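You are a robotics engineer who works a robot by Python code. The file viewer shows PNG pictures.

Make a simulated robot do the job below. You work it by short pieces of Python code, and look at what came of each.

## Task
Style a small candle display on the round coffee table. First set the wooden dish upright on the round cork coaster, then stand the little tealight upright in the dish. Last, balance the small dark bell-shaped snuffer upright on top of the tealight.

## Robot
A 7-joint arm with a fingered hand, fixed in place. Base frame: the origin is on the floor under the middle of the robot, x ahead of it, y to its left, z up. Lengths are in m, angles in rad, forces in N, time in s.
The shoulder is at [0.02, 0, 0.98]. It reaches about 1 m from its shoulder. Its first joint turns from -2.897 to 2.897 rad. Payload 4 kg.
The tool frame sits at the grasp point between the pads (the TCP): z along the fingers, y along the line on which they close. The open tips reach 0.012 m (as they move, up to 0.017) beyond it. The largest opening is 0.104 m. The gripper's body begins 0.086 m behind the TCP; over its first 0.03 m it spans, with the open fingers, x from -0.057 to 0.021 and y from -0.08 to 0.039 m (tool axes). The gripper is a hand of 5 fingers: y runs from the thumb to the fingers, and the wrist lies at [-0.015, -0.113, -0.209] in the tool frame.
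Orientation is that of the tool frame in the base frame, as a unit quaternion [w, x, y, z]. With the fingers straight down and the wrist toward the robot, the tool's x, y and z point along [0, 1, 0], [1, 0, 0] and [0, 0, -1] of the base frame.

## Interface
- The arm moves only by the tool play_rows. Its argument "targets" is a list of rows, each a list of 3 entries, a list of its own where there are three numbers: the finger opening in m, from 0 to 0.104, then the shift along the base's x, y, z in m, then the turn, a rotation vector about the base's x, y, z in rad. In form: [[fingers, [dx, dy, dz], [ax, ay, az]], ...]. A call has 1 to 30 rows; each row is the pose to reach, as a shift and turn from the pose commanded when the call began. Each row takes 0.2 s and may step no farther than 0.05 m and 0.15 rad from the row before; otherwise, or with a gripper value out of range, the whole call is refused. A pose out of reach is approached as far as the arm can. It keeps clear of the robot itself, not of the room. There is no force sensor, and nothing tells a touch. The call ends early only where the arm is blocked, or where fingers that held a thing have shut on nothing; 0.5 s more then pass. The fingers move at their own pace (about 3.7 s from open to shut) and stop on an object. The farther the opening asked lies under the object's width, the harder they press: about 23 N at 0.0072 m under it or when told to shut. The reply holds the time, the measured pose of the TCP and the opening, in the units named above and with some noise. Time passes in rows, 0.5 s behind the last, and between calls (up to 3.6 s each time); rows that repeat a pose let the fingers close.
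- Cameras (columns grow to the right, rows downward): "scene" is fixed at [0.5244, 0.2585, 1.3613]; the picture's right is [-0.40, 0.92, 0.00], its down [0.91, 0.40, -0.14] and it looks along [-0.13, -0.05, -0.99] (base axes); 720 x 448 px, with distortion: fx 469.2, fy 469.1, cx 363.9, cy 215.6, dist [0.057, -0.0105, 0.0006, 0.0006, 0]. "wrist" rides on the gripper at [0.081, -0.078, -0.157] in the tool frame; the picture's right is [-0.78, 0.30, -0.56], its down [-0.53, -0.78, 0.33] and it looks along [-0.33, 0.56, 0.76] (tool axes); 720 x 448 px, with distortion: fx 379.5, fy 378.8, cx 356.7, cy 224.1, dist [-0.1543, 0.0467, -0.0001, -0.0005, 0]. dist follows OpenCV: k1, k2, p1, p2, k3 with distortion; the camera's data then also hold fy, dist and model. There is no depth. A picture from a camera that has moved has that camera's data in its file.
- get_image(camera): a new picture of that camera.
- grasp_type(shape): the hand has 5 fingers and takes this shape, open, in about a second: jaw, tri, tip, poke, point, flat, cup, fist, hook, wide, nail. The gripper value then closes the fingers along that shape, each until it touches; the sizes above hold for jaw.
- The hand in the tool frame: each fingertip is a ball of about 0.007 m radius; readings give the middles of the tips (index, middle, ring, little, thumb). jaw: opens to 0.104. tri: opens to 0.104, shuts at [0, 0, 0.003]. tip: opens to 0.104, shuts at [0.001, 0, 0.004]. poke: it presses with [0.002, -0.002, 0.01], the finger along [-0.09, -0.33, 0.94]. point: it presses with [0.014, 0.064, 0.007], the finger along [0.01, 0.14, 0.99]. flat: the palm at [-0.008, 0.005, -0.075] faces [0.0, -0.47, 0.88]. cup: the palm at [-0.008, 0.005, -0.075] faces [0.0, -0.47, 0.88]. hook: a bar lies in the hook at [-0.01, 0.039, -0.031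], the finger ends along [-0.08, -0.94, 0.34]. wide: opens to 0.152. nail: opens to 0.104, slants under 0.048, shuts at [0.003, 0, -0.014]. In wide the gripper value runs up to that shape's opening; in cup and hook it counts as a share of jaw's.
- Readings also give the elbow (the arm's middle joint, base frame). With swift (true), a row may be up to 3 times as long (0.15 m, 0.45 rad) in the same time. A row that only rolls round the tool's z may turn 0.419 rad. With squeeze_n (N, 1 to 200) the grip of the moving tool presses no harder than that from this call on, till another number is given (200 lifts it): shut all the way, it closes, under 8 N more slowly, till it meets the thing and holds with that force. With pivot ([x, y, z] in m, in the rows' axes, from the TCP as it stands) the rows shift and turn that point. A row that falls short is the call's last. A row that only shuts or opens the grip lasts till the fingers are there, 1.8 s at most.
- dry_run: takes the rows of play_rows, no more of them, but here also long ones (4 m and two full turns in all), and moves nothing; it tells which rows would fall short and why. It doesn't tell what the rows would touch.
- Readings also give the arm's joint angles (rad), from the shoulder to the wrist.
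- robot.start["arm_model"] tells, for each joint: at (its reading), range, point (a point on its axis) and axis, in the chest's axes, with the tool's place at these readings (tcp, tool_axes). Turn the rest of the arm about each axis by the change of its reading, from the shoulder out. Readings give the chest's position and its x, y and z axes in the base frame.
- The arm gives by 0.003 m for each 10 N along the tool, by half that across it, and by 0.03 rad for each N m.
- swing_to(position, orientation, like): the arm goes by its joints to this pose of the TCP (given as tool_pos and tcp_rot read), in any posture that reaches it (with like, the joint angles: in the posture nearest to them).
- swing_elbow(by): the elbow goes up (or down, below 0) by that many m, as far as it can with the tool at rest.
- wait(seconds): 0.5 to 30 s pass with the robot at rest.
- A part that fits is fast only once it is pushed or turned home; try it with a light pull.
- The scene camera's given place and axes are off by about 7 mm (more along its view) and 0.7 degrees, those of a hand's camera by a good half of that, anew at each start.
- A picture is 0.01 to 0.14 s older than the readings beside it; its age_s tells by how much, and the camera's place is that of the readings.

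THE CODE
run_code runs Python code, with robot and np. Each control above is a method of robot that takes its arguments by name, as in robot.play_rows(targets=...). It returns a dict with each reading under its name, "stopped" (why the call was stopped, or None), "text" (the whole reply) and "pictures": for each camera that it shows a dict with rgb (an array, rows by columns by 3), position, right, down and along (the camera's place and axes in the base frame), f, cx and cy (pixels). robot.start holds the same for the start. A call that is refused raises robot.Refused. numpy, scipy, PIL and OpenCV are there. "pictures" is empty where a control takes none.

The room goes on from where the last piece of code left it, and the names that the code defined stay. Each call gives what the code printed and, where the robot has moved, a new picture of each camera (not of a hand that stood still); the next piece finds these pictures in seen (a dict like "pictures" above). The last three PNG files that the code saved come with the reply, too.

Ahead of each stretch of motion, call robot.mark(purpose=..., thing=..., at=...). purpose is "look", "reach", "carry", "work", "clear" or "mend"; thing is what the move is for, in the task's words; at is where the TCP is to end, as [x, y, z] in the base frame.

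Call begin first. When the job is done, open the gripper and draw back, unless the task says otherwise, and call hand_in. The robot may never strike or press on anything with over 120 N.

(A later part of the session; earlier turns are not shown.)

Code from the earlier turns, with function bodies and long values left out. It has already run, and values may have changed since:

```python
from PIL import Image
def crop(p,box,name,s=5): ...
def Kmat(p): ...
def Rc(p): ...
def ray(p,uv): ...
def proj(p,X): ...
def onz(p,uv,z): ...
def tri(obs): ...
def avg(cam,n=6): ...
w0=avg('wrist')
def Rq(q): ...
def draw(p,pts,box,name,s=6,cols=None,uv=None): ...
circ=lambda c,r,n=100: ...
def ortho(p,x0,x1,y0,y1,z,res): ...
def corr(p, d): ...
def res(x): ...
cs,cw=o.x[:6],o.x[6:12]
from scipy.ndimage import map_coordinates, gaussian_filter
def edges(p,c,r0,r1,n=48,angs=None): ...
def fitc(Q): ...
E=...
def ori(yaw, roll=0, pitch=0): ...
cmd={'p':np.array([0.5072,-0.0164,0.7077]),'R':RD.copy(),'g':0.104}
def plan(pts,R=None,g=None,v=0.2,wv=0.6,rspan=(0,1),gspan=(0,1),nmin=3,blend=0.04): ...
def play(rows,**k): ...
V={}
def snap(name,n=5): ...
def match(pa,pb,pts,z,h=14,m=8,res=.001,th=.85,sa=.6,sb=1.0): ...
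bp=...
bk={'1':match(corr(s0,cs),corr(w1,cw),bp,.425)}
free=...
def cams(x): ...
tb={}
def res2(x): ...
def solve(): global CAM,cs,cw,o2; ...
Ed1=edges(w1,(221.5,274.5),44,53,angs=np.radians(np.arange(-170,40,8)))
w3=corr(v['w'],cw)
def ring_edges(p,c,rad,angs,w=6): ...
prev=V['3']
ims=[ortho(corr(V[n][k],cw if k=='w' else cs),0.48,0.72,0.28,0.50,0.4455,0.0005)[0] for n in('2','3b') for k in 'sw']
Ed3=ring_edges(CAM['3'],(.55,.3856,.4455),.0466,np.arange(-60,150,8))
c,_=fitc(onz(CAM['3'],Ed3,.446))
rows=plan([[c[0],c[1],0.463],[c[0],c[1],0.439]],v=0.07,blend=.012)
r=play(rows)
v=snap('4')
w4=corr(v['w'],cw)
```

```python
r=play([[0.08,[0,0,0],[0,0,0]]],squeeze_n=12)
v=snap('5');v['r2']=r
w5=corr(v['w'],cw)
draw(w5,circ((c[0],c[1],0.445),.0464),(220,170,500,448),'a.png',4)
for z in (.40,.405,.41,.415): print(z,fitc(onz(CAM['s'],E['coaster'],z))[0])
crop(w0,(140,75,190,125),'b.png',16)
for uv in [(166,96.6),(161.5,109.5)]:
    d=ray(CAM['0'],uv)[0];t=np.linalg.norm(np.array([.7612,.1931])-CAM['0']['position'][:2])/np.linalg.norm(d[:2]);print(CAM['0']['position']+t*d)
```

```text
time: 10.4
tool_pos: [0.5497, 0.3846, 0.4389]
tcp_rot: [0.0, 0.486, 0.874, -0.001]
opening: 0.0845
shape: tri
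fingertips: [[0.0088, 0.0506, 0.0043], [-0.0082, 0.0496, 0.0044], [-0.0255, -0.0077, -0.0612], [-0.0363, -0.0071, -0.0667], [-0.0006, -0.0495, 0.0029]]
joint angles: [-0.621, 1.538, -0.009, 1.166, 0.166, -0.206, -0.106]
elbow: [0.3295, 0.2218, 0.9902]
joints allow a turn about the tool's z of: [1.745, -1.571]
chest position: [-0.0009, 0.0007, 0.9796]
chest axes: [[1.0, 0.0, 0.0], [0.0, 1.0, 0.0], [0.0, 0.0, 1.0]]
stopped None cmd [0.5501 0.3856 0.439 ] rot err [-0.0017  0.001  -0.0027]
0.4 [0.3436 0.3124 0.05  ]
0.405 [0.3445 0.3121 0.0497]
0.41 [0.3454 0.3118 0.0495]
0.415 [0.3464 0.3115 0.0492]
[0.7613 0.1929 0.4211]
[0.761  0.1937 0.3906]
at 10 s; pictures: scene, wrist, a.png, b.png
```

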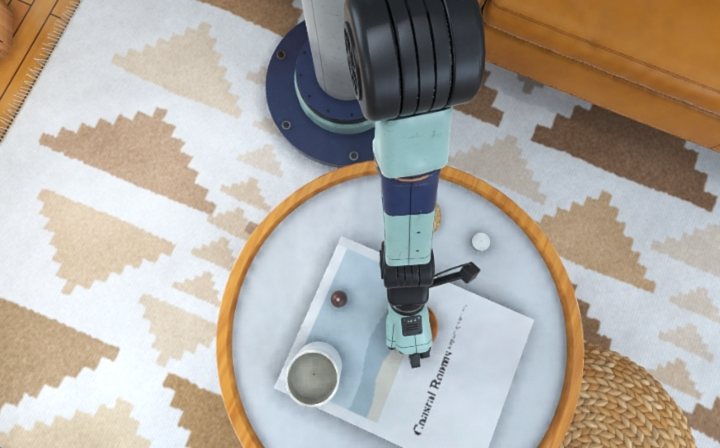

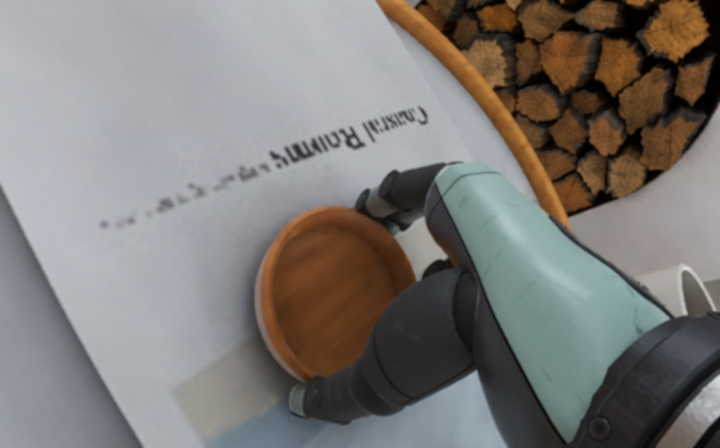

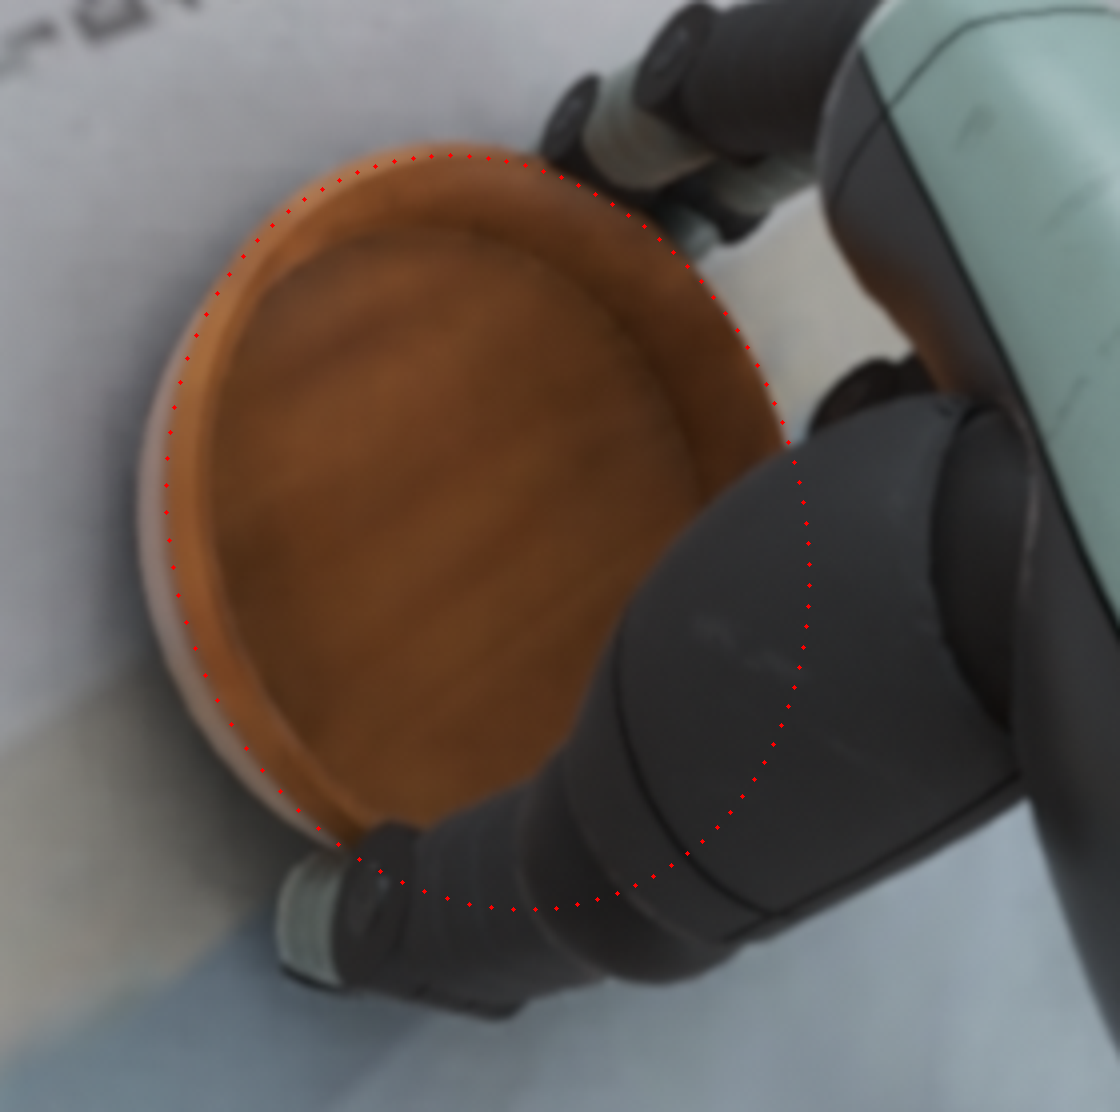

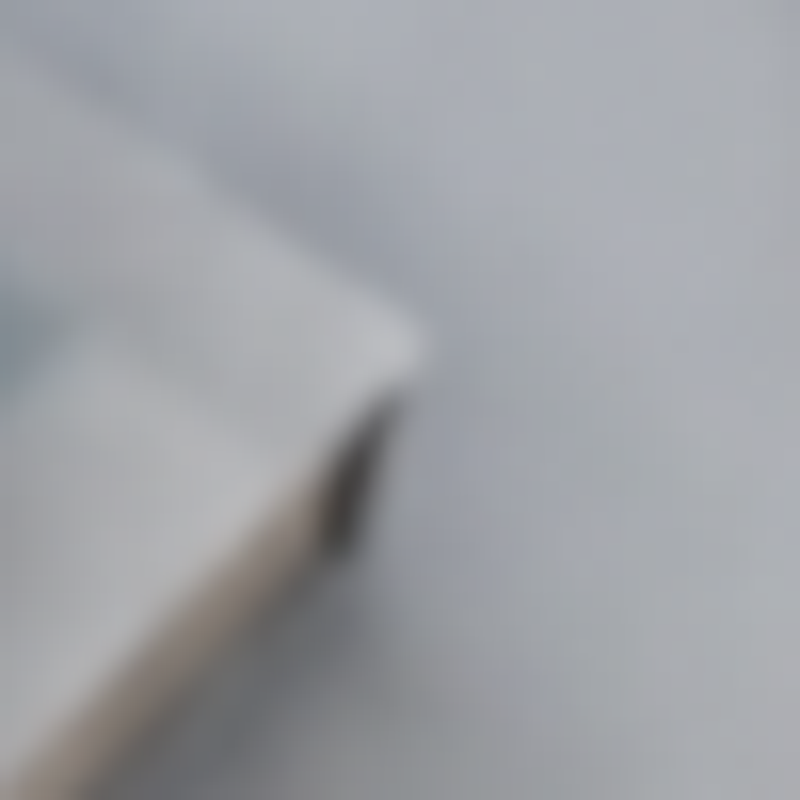

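```python
robot.mark(purpose='carry',thing='wooden dish',at=[0.343,0.3126,0.414])
p=cmd['p']
rows=plan([[p[0],p[1],0.505],[0.343,0.3126,0.505],[0.343,0.3126,0.475]],ori(40),v=0.2,rspan=(.15,.9),blend=.04)
print(robot.dry_run(targets=rows)['text'])
r=play(rows)
v=snap('6');v['r2']=r
w6=corr(v['w'],cw)
draw(w6,circ((0.3428,0.3126,0.396),.0502),(160,170,440,448),'a.png',4)
```

```text
every row is in reach
fingertips at the last pose, as now bent (base frame): [[0.375, 0.352, 0.471], [0.386, 0.337, 0.471], [0.353, 0.289, 0.537], [0.361, 0.281, 0.542], [0.304, 0.28, 0.472]]
time: 13.4
tool_pos: [0.3433, 0.3118, 0.4755]
tcp_rot: [0.003, 0.424, 0.906, 0.001]
opening: 0.0845
shape: tri
fingertips: [[0.0088, 0.0506, 0.0043], [-0.0082, 0.0496, 0.0044], [-0.0243, -0.0039, -0.0661], [-0.0373, -0.0058, -0.0705], [-0.0006, -0.0495, 0.0029]]
joint angles: [-0.648, 1.356, 0.094, 1.887, 0.087, -0.752, -0.143]
elbow: [0.3165, 0.2234, 1.059]
joints allow a turn about the tool's z of: [5.76, -5.934]
chest position: [-0.0009, 0.0007, 0.9796]
chest axes: [[1.0, 0.0, 0.0], [0.0, 1.0, 0.0], [0.0, 0.0, 1.0]]
stopped None cmd [0.343  0.3126 0.475 ] rot err [-0.0007 -0.0063 -0.0028]
at 13 s; pictures: scene, wrist, a.png
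```

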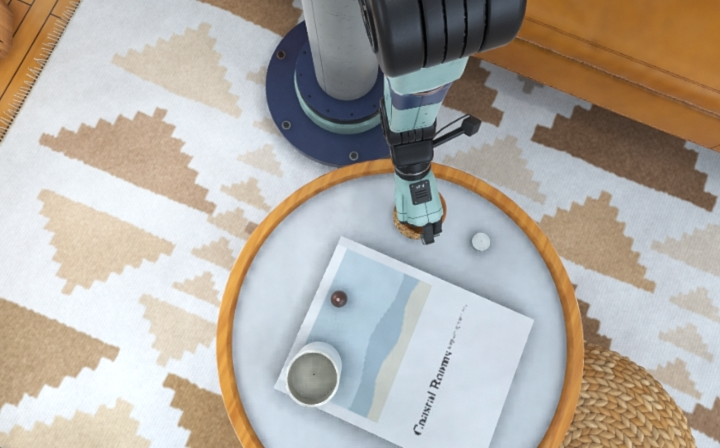

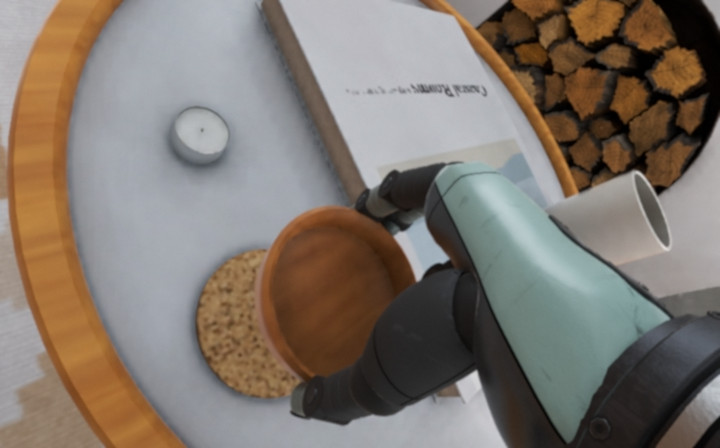

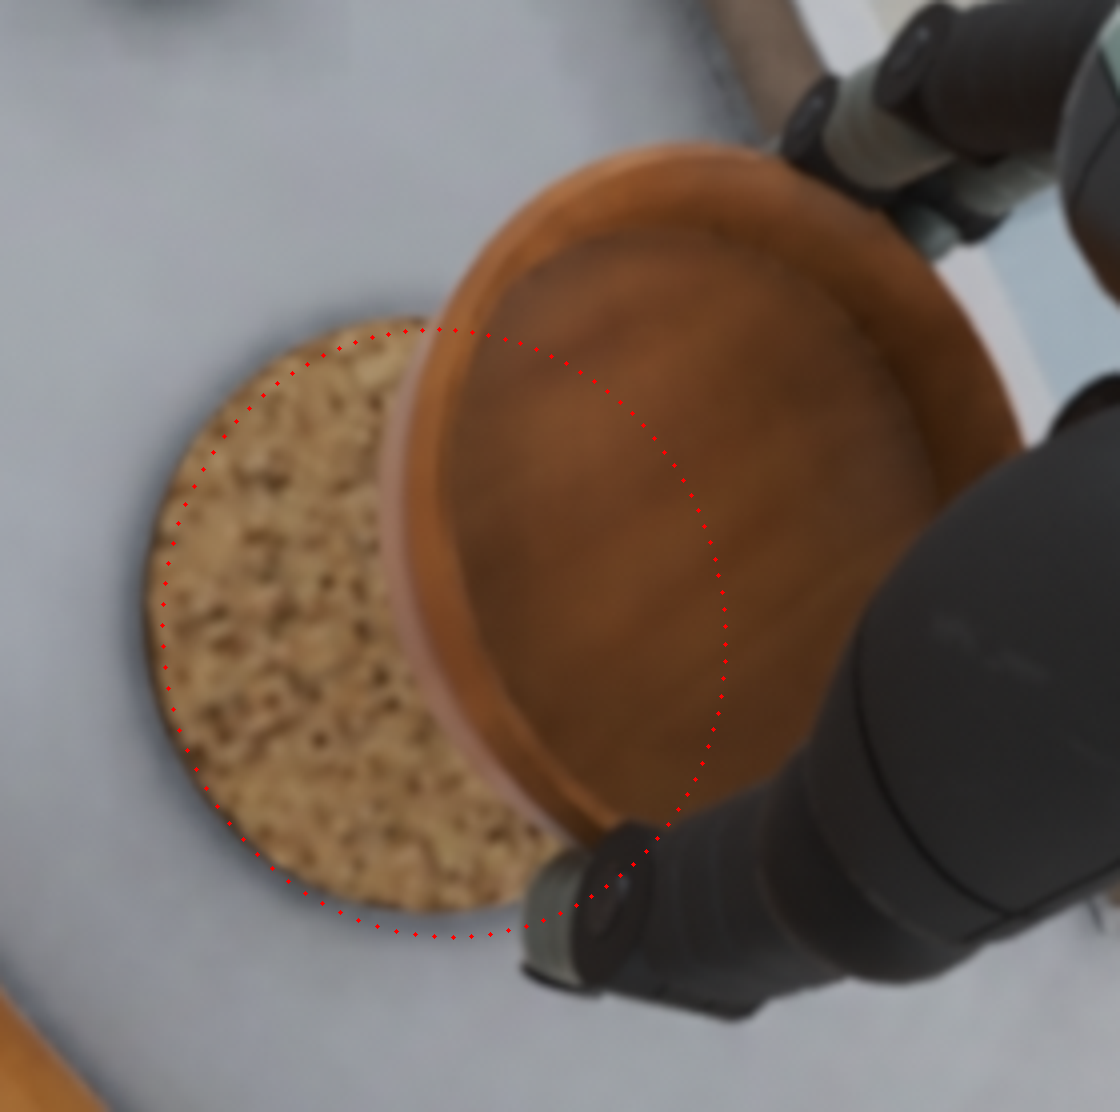

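```python
w6r=V['6']['w']
crop(w6r,(155,90,245,180),'a.png',10)
crop(w6r,(230,0,560,230),'b.png',4)
A=ortho(CAM['s'],0.27,0.52,0.24,0.62,0.421,0.0005)[0];B=ortho(w6,0.27,0.52,0.24,0.62,0.421,0.0005)[0]
C=ortho(CAM['s'],0.28,0.41,0.25,0.38,0.394,0.00026)[0][:500,:500];D=ortho(w6,0.28,0.41,0.25,0.38,0.394,0.00026)[0][:500,:500]
Image.fromarray(np.vstack([np.hstack([A[:500],C]),np.hstack([B[:500],D])])).save('c.png')
m1=match(CAM['s'],w6,bp[:7]+[(0.464,0.39)],.421,sb=1.0)
m2=match(CAM['s'],w6,[(0.32,0.325),(0.335,0.34),(0.315,0.31),(0.325,0.335),(0.31,0.295)],.394,h=12,sb=1.5,sa=.3,th=.5)
```

```text
(0.715, 0.472) 0.887 [0.0065 0.0046]
(0.687, 0.472) 0.903 [0.006  0.0046]
(0.657, 0.472) 0.878 [0.0054 0.0046]
(0.627, 0.472) 0.916 [0.0051 0.0047]
(0.597, 0.472) 0.94 [0.0042 0.0045]
(0.563, 0.472) 0.928 [0.0039 0.0046]
(0.537, 0.472) 0.968 [0.0037 0.0044]
(0.32, 0.325) 0.894 [0.0003 0.0036]
(0.335, 0.34) 0.568 [-0.0003  0.0038]
(0.315, 0.31) 0.894 [0.0001 0.0036]
(0.325, 0.335) 0.809 [0.0002 0.0037]
(0.31, 0.295) 0.69 [-0.0009  0.0033]
at 13 s; pictures: a.png, b.png, c.png
```

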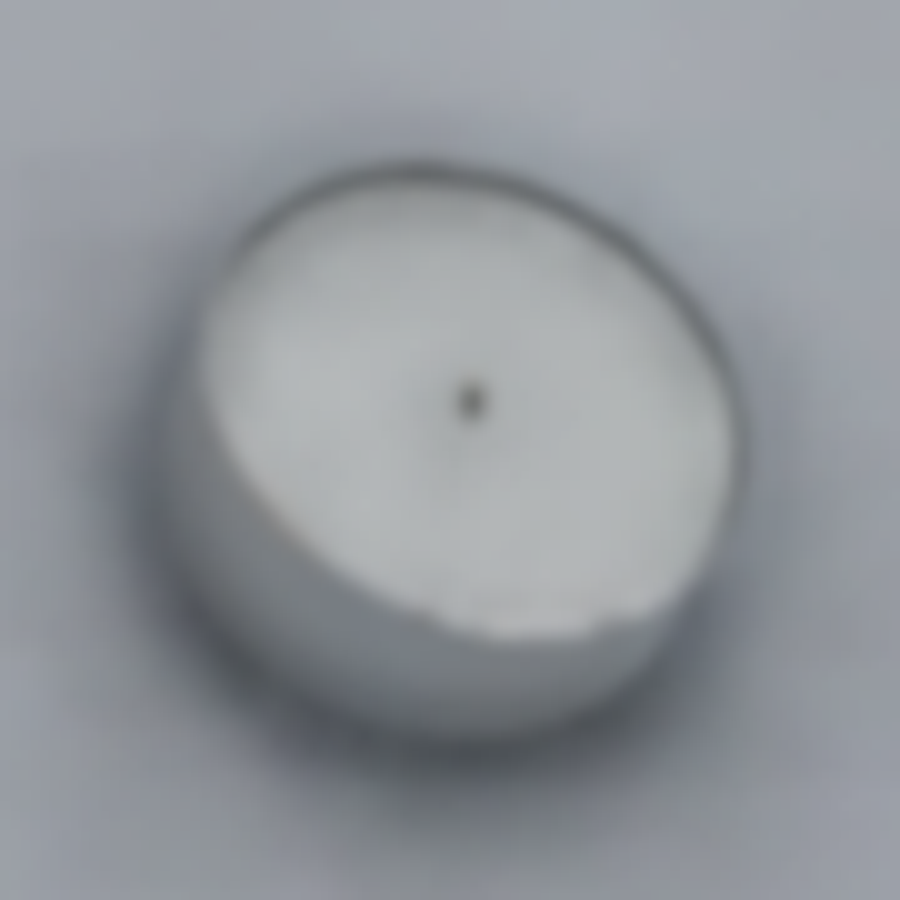

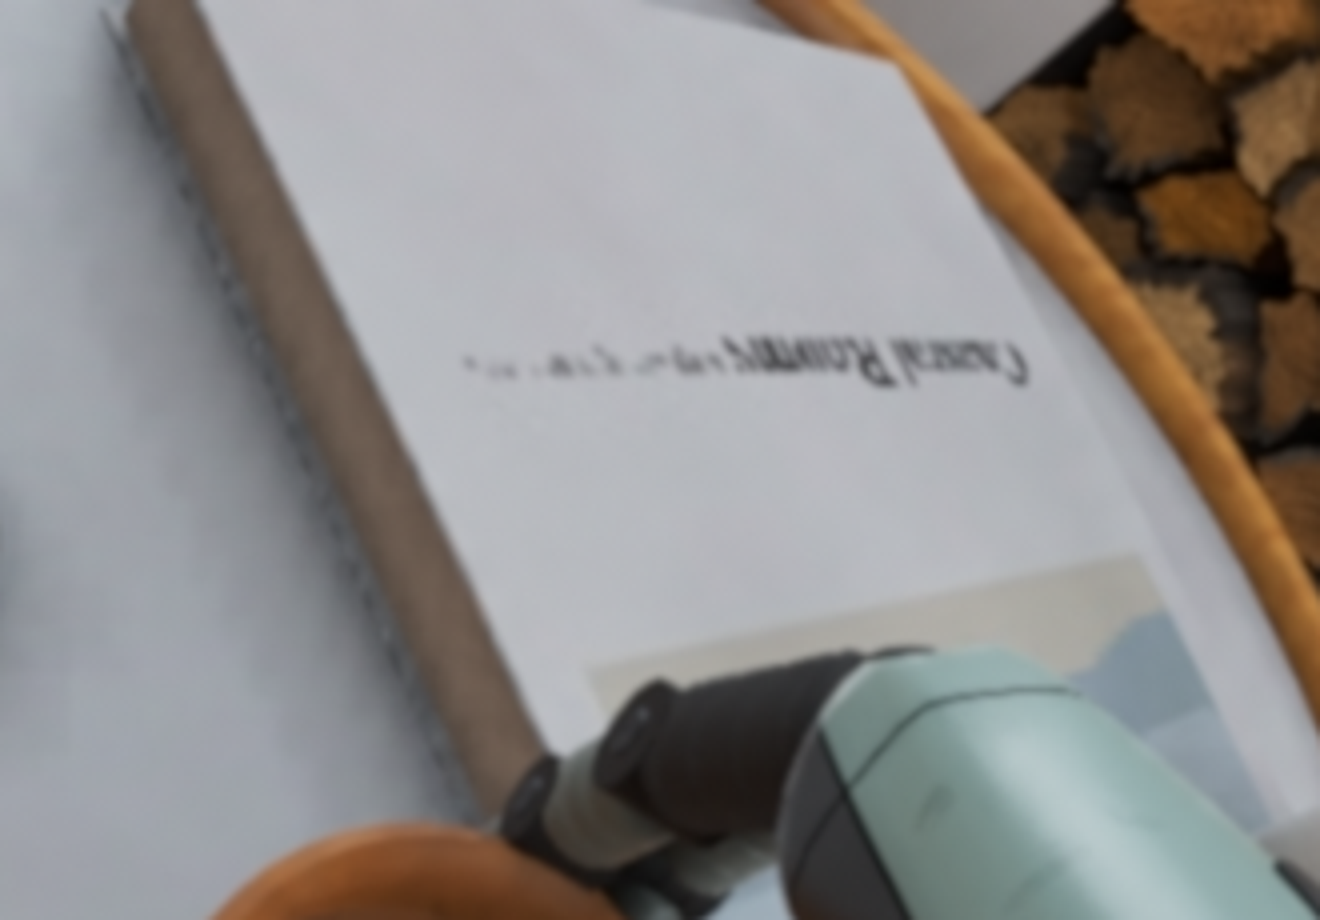

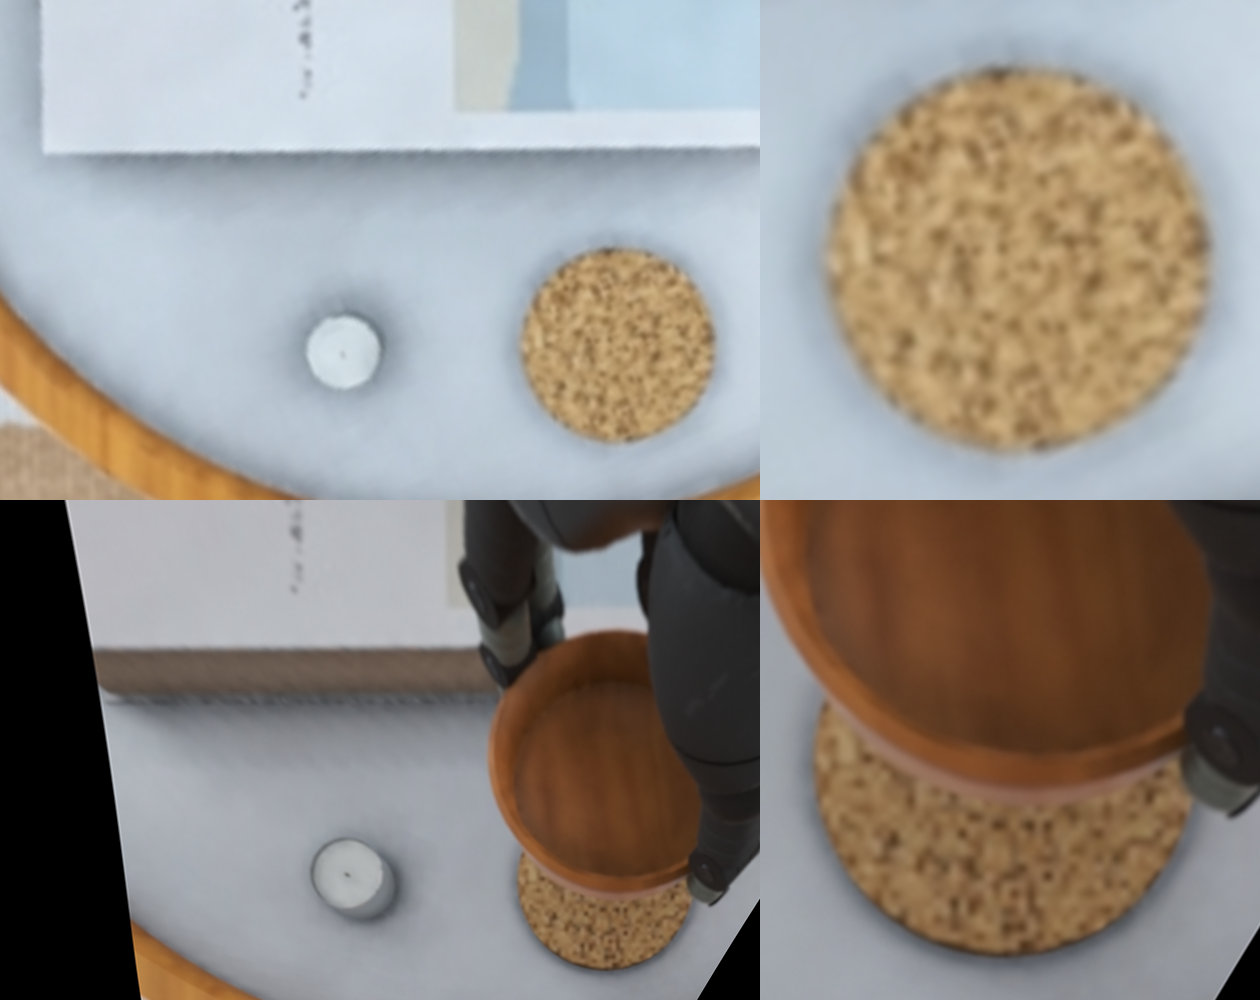

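```python
bk['6']=m1;tb['6']=[m2[0],m2[2],m2[3]]
bk['4']=match(CAM['s'],w4,bp[:7],.421,sb=1.3)
free.append({'s':(380+710/7-.5,175+463/7-.5),'6':(155+47.1-.5,90+40.1-.5)})
names=['0','1','2','3','4','6'];solve()
print('book',o2.x[16],'coaster',o2.x[17]);zt=o2.x[17]
Ec6=ring_edges(CAM['6'],(.343,.315,zt),.05,np.arange(100,240,6))
print(fitc(onz(CAM['s'],E['coaster'],zt)),fitc(onz(CAM['6'],Ec6,zt)))
# book thickness from its near edge
top=np.array([(205,0),(365,370),(545,745)])/4+[230,0]-.5;bot=np.array([(100,15),(290,440),(465,820)])/4+[230,0]-.5
T=onz(CAM['6'],top,o2.x[16]);print(T)
for z in(.385,.39,.395):print(z,onz(CAM['6'],bot,z)[:,0])
tt=np.array([(420,163),(600,213),(700,305),(748,450),(680,600),(520,642),(400,607),(280,525),(200,370),(250,235)])/10+[155,90]-.5
tbm=np.array([(160,500),(210,620),(320,705),(460,738),(580,712)])/10+[155,90]-.5
for z in(.403,.406,.409):print(z,fitc(onz(CAM['6'],tt,z)),fitc(onz(CAM['s'],E['tea'],z)))
for z in(.387,.39,.393):print(z,fitc(onz(CAM['6'],tbm,z)))
# dish in hand
Ed5=ring_edges(CAM['4']|{'rgb':V['5']['w']['rgb']},(.5505,.386,.4455),.0464,np.arange(-20,100,8),w=4)
for z in(.443,.4455):print(fitc(onz(CAM['4'],Ed5,z)))
```

```text
(0.715, 0.472) 0.971 [-0.0003  0.0001]
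(0.687, 0.472) 0.966 [-0.0004  0.0001]
(0.657, 0.472) 0.958 [-0.0005  0.0002]
(0.627, 0.472) 0.968 [-0.0005  0.0002]
(0.597, 0.472) 0.974 [-0.0005  0.0001]
(0.563, 0.472) 0.959 [-0.0004  0.0001]
(0.537, 0.472) 0.952 [-0.0004  0.0001]
[-0.0039 -0.0032  0.0064  0.0063  0.0192 -0.006   0.0044 -0.0013  0.0005
  0.011   0.0042 -0.0019  0.0095  0.0088  0.0577  0.2124  0.4217  0.3936
  0.0001 -0.0005  0.0013  0.0013  0.0002  0.0001  0.0003 -0.0004 -0.0007
  0.0008  0.0008  0.0004 -0.0007 -0.0004 -0.0005  0.0006 -0.0011  0.0001
 -0.0007  0.0001 -0.0003 -0.0002 -0.0009  0.      0.0003 -0.0004 -0.0001
  0.0005  0.0006  0.0003  0.      0.0016  0.0001 -0.0019 -0.0001 -0.0012] 34.400801094896345
[0.0024 0.0029 0.0021 0.0031 0.0025 0.0023 0.0006 0.0009 0.0014 0.0033
 0.0022 0.0024 0.0034 0.0044 0.0096 0.0015 0.0015 0.0019]
(array([0.7601, 0.1932, 0.4211]), [0.00017918514576781858, 0.00017918514576790973])
(array([0.6893, 0.2518, 0.5189]), [0.0004995704654116638, 0.000432015430574249, 0.00047306782573314167])
(array([0.5611, 0.237 , 0.4653]), [0.0004402512598332134, 0.0008596274074341264, 0.00043991654738341637])
(array([0.6907, 0.2521, 0.5068]), [0.00017314566389894844, 0.00017314566389872545])
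(array([0.3394, 0.4537, 0.4044]), [0.00013350365600885015, 0.00013350365600880876])
book 0.4217268508658949 coaster 0.39359562704564194
(array([0.3417, 0.3141, 0.0504]), np.float64(0.001002910787309751)) (array([0.3412, 0.3146, 0.0499]), np.float64(0.0005984501122034817))
[[0.4458 0.5702 0.4217]
 [0.4423 0.4686 0.4217]
 [0.4443 0.3802 0.4217]]
0.385 [0.4467 0.447  0.4485]
0.39 [0.4424 0.4427 0.4442]
0.395 [0.4382 0.4385 0.4399]
0.403 (array([0.3412, 0.4549, 0.0193]), np.float64(0.0002443858026579692)) (array([0.3404, 0.4538, 0.0182]), np.float64(0.0002796808616756162))
0.406 (array([0.3398, 0.4532, 0.0191]), np.float64(0.0002412179692159325)) (array([0.341 , 0.4532, 0.0182]), np.float64(0.0002787955845643673))
0.409 (array([0.3384, 0.4515, 0.0188]), np.float64(0.0002380502991903903)) (array([0.3416, 0.4526, 0.0181]), np.float64(0.0002779103473543458))
0.387 (array([0.3406, 0.455 , 0.0188]), np.float64(8.803653367591803e-05))
0.39 (array([0.3393, 0.4534, 0.0186]), np.float64(8.697004706578331e-05))
0.393 (array([0.338 , 0.4518, 0.0184]), np.float64(8.590356823341668e-05))
(array([0.5565, 0.3889, 0.0428]), np.float64(0.000611830815750579))
(array([0.5547, 0.3893, 0.0421]), np.float64(0.0006019144524472228))
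at 13 s; pictures: none, as the robot has not moved
```

```python
robot.mark(purpose='carry',thing='wooden dish',at=[0.3408,0.3138,0.411])
r=play(plan([[0.3408,0.3138,0.411]],v=0.07))
v=snap('7');v['r2']=r
w7=corr(v['w'],cw)
draw(w7,circ((0.3414,0.3144,0.394),.05),(200,170,480,448),'a.png',4)
crop(v['s'],(370,170,510,270),'b.png',6)
d=np.abs(V['7']['w']['rgb'].astype(int)-V['6']['w']['rgb'].astype(int)).clip(0,60)*4
crop(d.astype(np.uint8),(200,170,480,448),'c.png',3)
```

```text
time: 15.4
tool_pos: [0.3405, 0.3142, 0.4107]
tcp_rot: [0.003, 0.424, 0.906, 0.001]
opening: 0.0821
shape: tri
fingertips: [[0.0084, 0.0495, 0.0044], [-0.0082, 0.0496, 0.0044], [-0.0243, -0.0039, -0.0661], [-0.0373, -0.0058, -0.0705], [0.0015, -0.0498, 0.0028]]
joint angles: [-0.656, 1.529, 0.091, 1.737, 0.079, -0.775, -0.141]
elbow: [0.3203, 0.232, 0.9969]
joints allow a turn about the tool's z of: [5.76, -5.934]
chest position: [-0.0009, 0.0007, 0.9796]
chest axes: [[1.0, 0.0, 0.0], [0.0, 1.0, 0.0], [0.0, 0.0, 1.0]]
stopped None cmd [0.3408 0.3138 0.411 ] rot err [-0.0007 -0.0063 -0.0028]
at 15 s; pictures: scene, wrist, a.png, b.png, c.png
```

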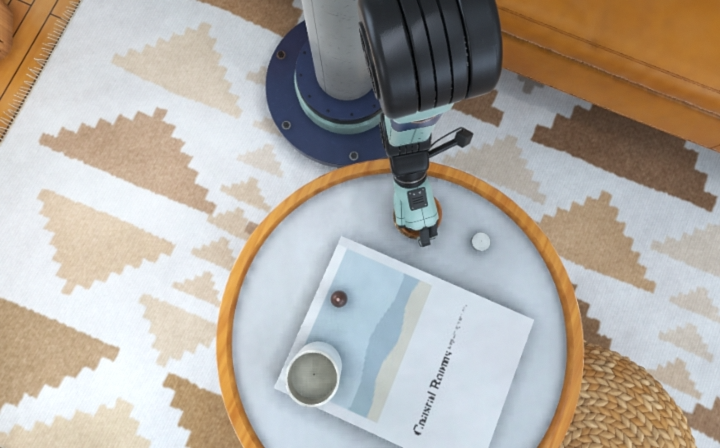

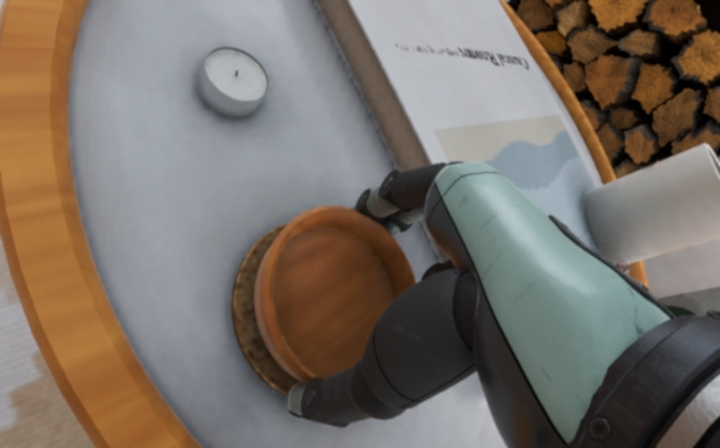

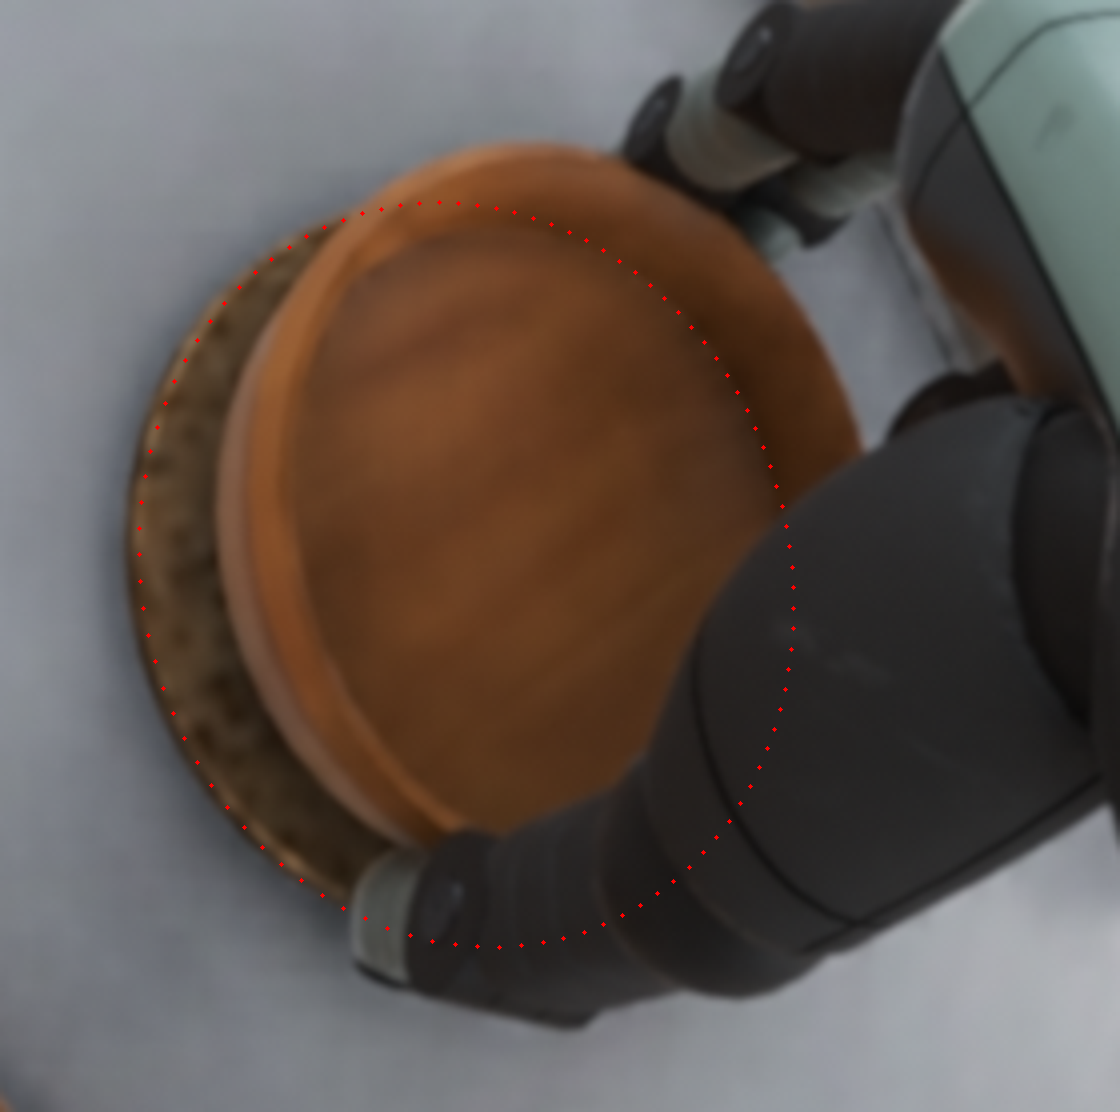

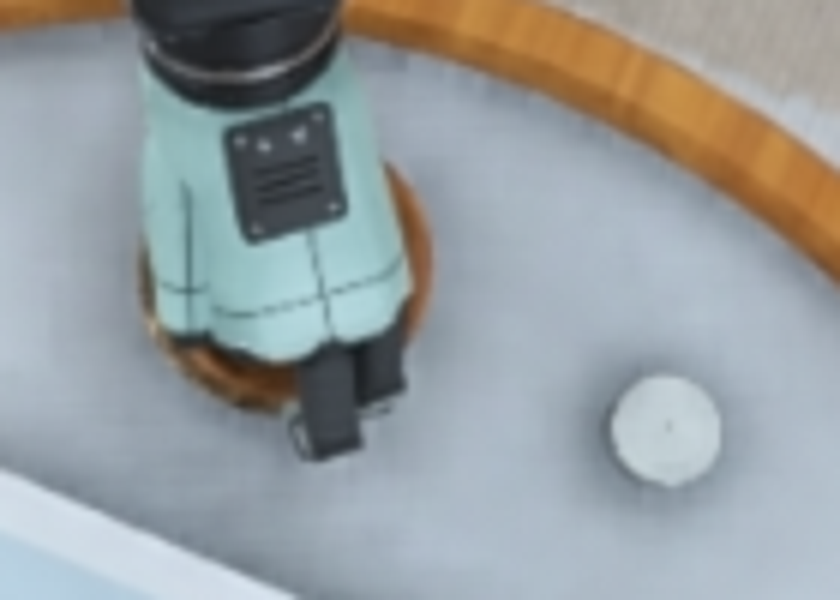

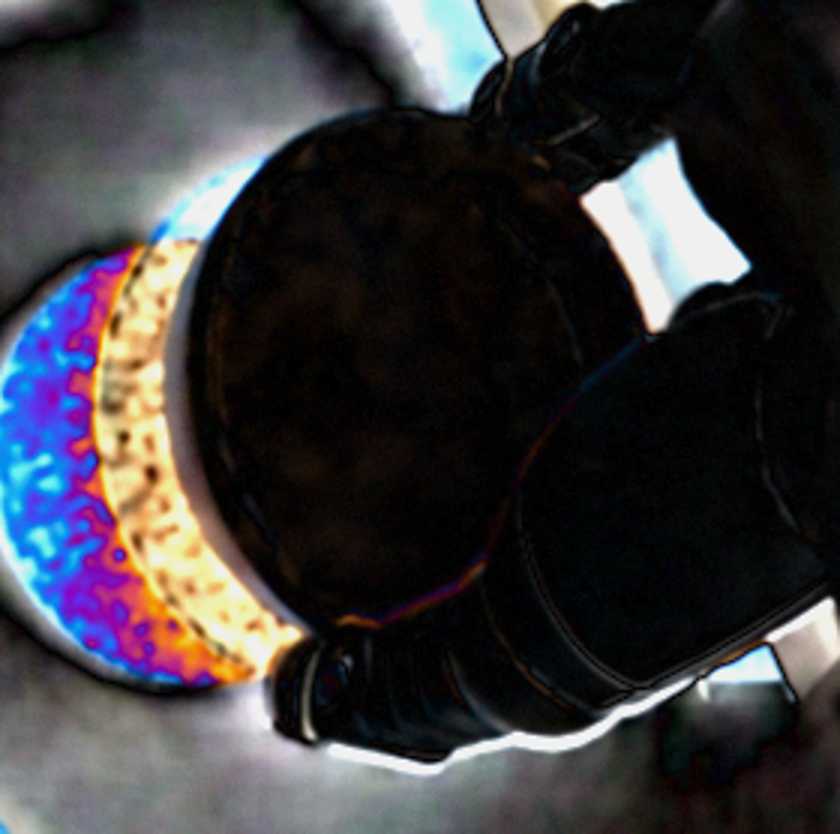

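```python
robot.mark(purpose='clear',thing='wooden dish',at=[0.3408,0.3138,0.455])
rows=[[0.104,[0,0,0],[0,0,0]]]
r=play(rows)
v=snap('8');v['r2']=r
assert r['opening']>0.099
robot.mark(purpose='reach',thing='tealight',at=[0.3398,0.4532,0.406])
p=cmd['p']
r=play(plan([[p[0],p[1],0.468],[0.3398,0.4532,0.468],[0.3398,0.4532,0.436]],g=0.054,gspan=(.25,.85),v=0.16,blend=.028))
v=snap('9');v['r2']=r
w9=corr(v['w'],cw)
draw(w9,circ((0.3398,0.4532,0.406),.019,40),(230,170,480,400),'a.png',4)
crop(v['s'],(370,170,530,290),'b.png',6)
crop(V['7']['w'],(190,35,280,125),'c.png',10)
```

```text
time: 17.7
tool_pos: [0.3405, 0.3141, 0.4109]
tcp_rot: [0.003, 0.424, 0.906, 0.001]
opening: 0.0967
shape: tri
fingertips: [[0.0076, 0.0593, 0.0035], [-0.0093, 0.0598, 0.0041], [-0.0246, -0.0071, -0.055], [-0.0366, -0.0081, -0.0623], [0.0006, -0.0592, 0.001]]
joint angles: [-0.656, 1.529, 0.091, 1.737, 0.079, -0.775, -0.141]
elbow: [0.3203, 0.232, 0.9969]
joints allow a turn about the tool's z of: [5.76, -5.934]
chest position: [-0.0009, 0.0007, 0.9796]
chest axes: [[1.0, 0.0, 0.0], [0.0, 1.0, 0.0], [0.0, 0.0, 1.0]]
stopped None cmd [0.3408 0.3138 0.411 ] rot err [-0.0007 -0.0063 -0.0028]
Traceback (most recent call last):
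  File "code20", line 6, in <module>
    assert r['opening']>0.099
           ^^^^^^^^^^^^^^^^^^
AssertionError
at 18 s; pictures: scene, wrist
```

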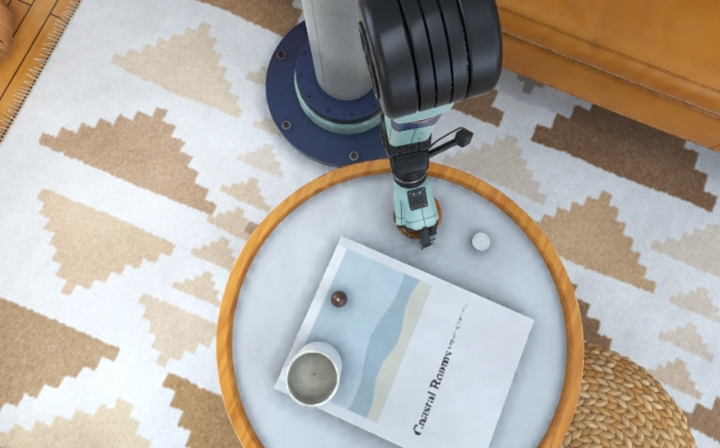

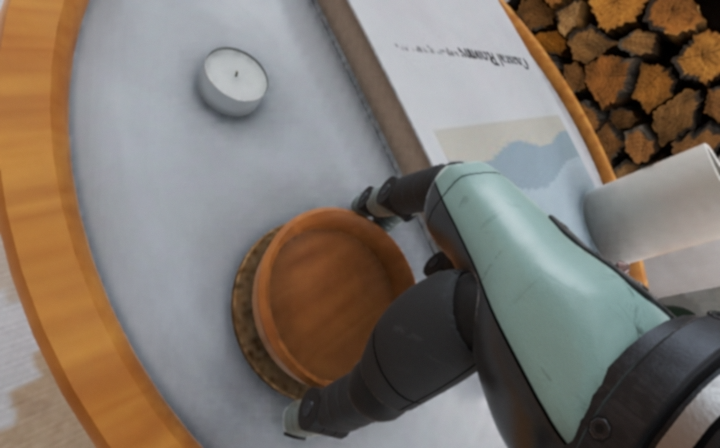

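```python
robot.mark(purpose='reach',thing='tealight',at=[0.3398,0.4532,0.406])
p=cmd['p']
r=play(plan([[p[0],p[1],0.468],[0.3398,0.4532,0.468],[0.3398,0.4532,0.436]],g=0.054,gspan=(.2,.7),v=0.15,blend=.028))
v=snap('9');v['r2']=r
w9=corr(v['w'],cw)
draw(w9,circ((0.3398,0.4532,0.406),.019,40),(230,170,480,400),'a.png',4)
crop(v['s'],(370,170,530,290),'b.png',6)
crop(V['7']['w'],(190,35,280,125),'c.png',10)
```

```text
time: 21.2
tool_pos: [0.3382, 0.4545, 0.4364]
tcp_rot: [0.003, 0.424, 0.906, 0.0]
opening: 0.0532
shape: tri
fingertips: [[0.009, 0.0334, 0.0044], [-0.009, 0.0333, 0.0033], [-0.0248, -0.0068, -0.0563], [-0.0359, -0.0082, -0.0623], [-0.0002, -0.0356, 0.0034]]
joint angles: [-0.92, 1.468, 0.087, 1.508, 0.438, -0.52, -0.255]
elbow: [0.248, 0.3003, 1.0199]
joints allow a turn about the tool's z of: [5.585, -3.491]
chest position: [-0.0009, 0.0007, 0.9796]
chest axes: [[1.0, 0.0, 0.0], [0.0, 1.0, 0.0], [0.0, 0.0, 1.0]]
stopped None cmd [0.3398 0.4532 0.436 ] rot err [-0.0025 -0.0054 -0.0028]
at 21 s; pictures: scene, wrist, a.png, b.png, c.png
```

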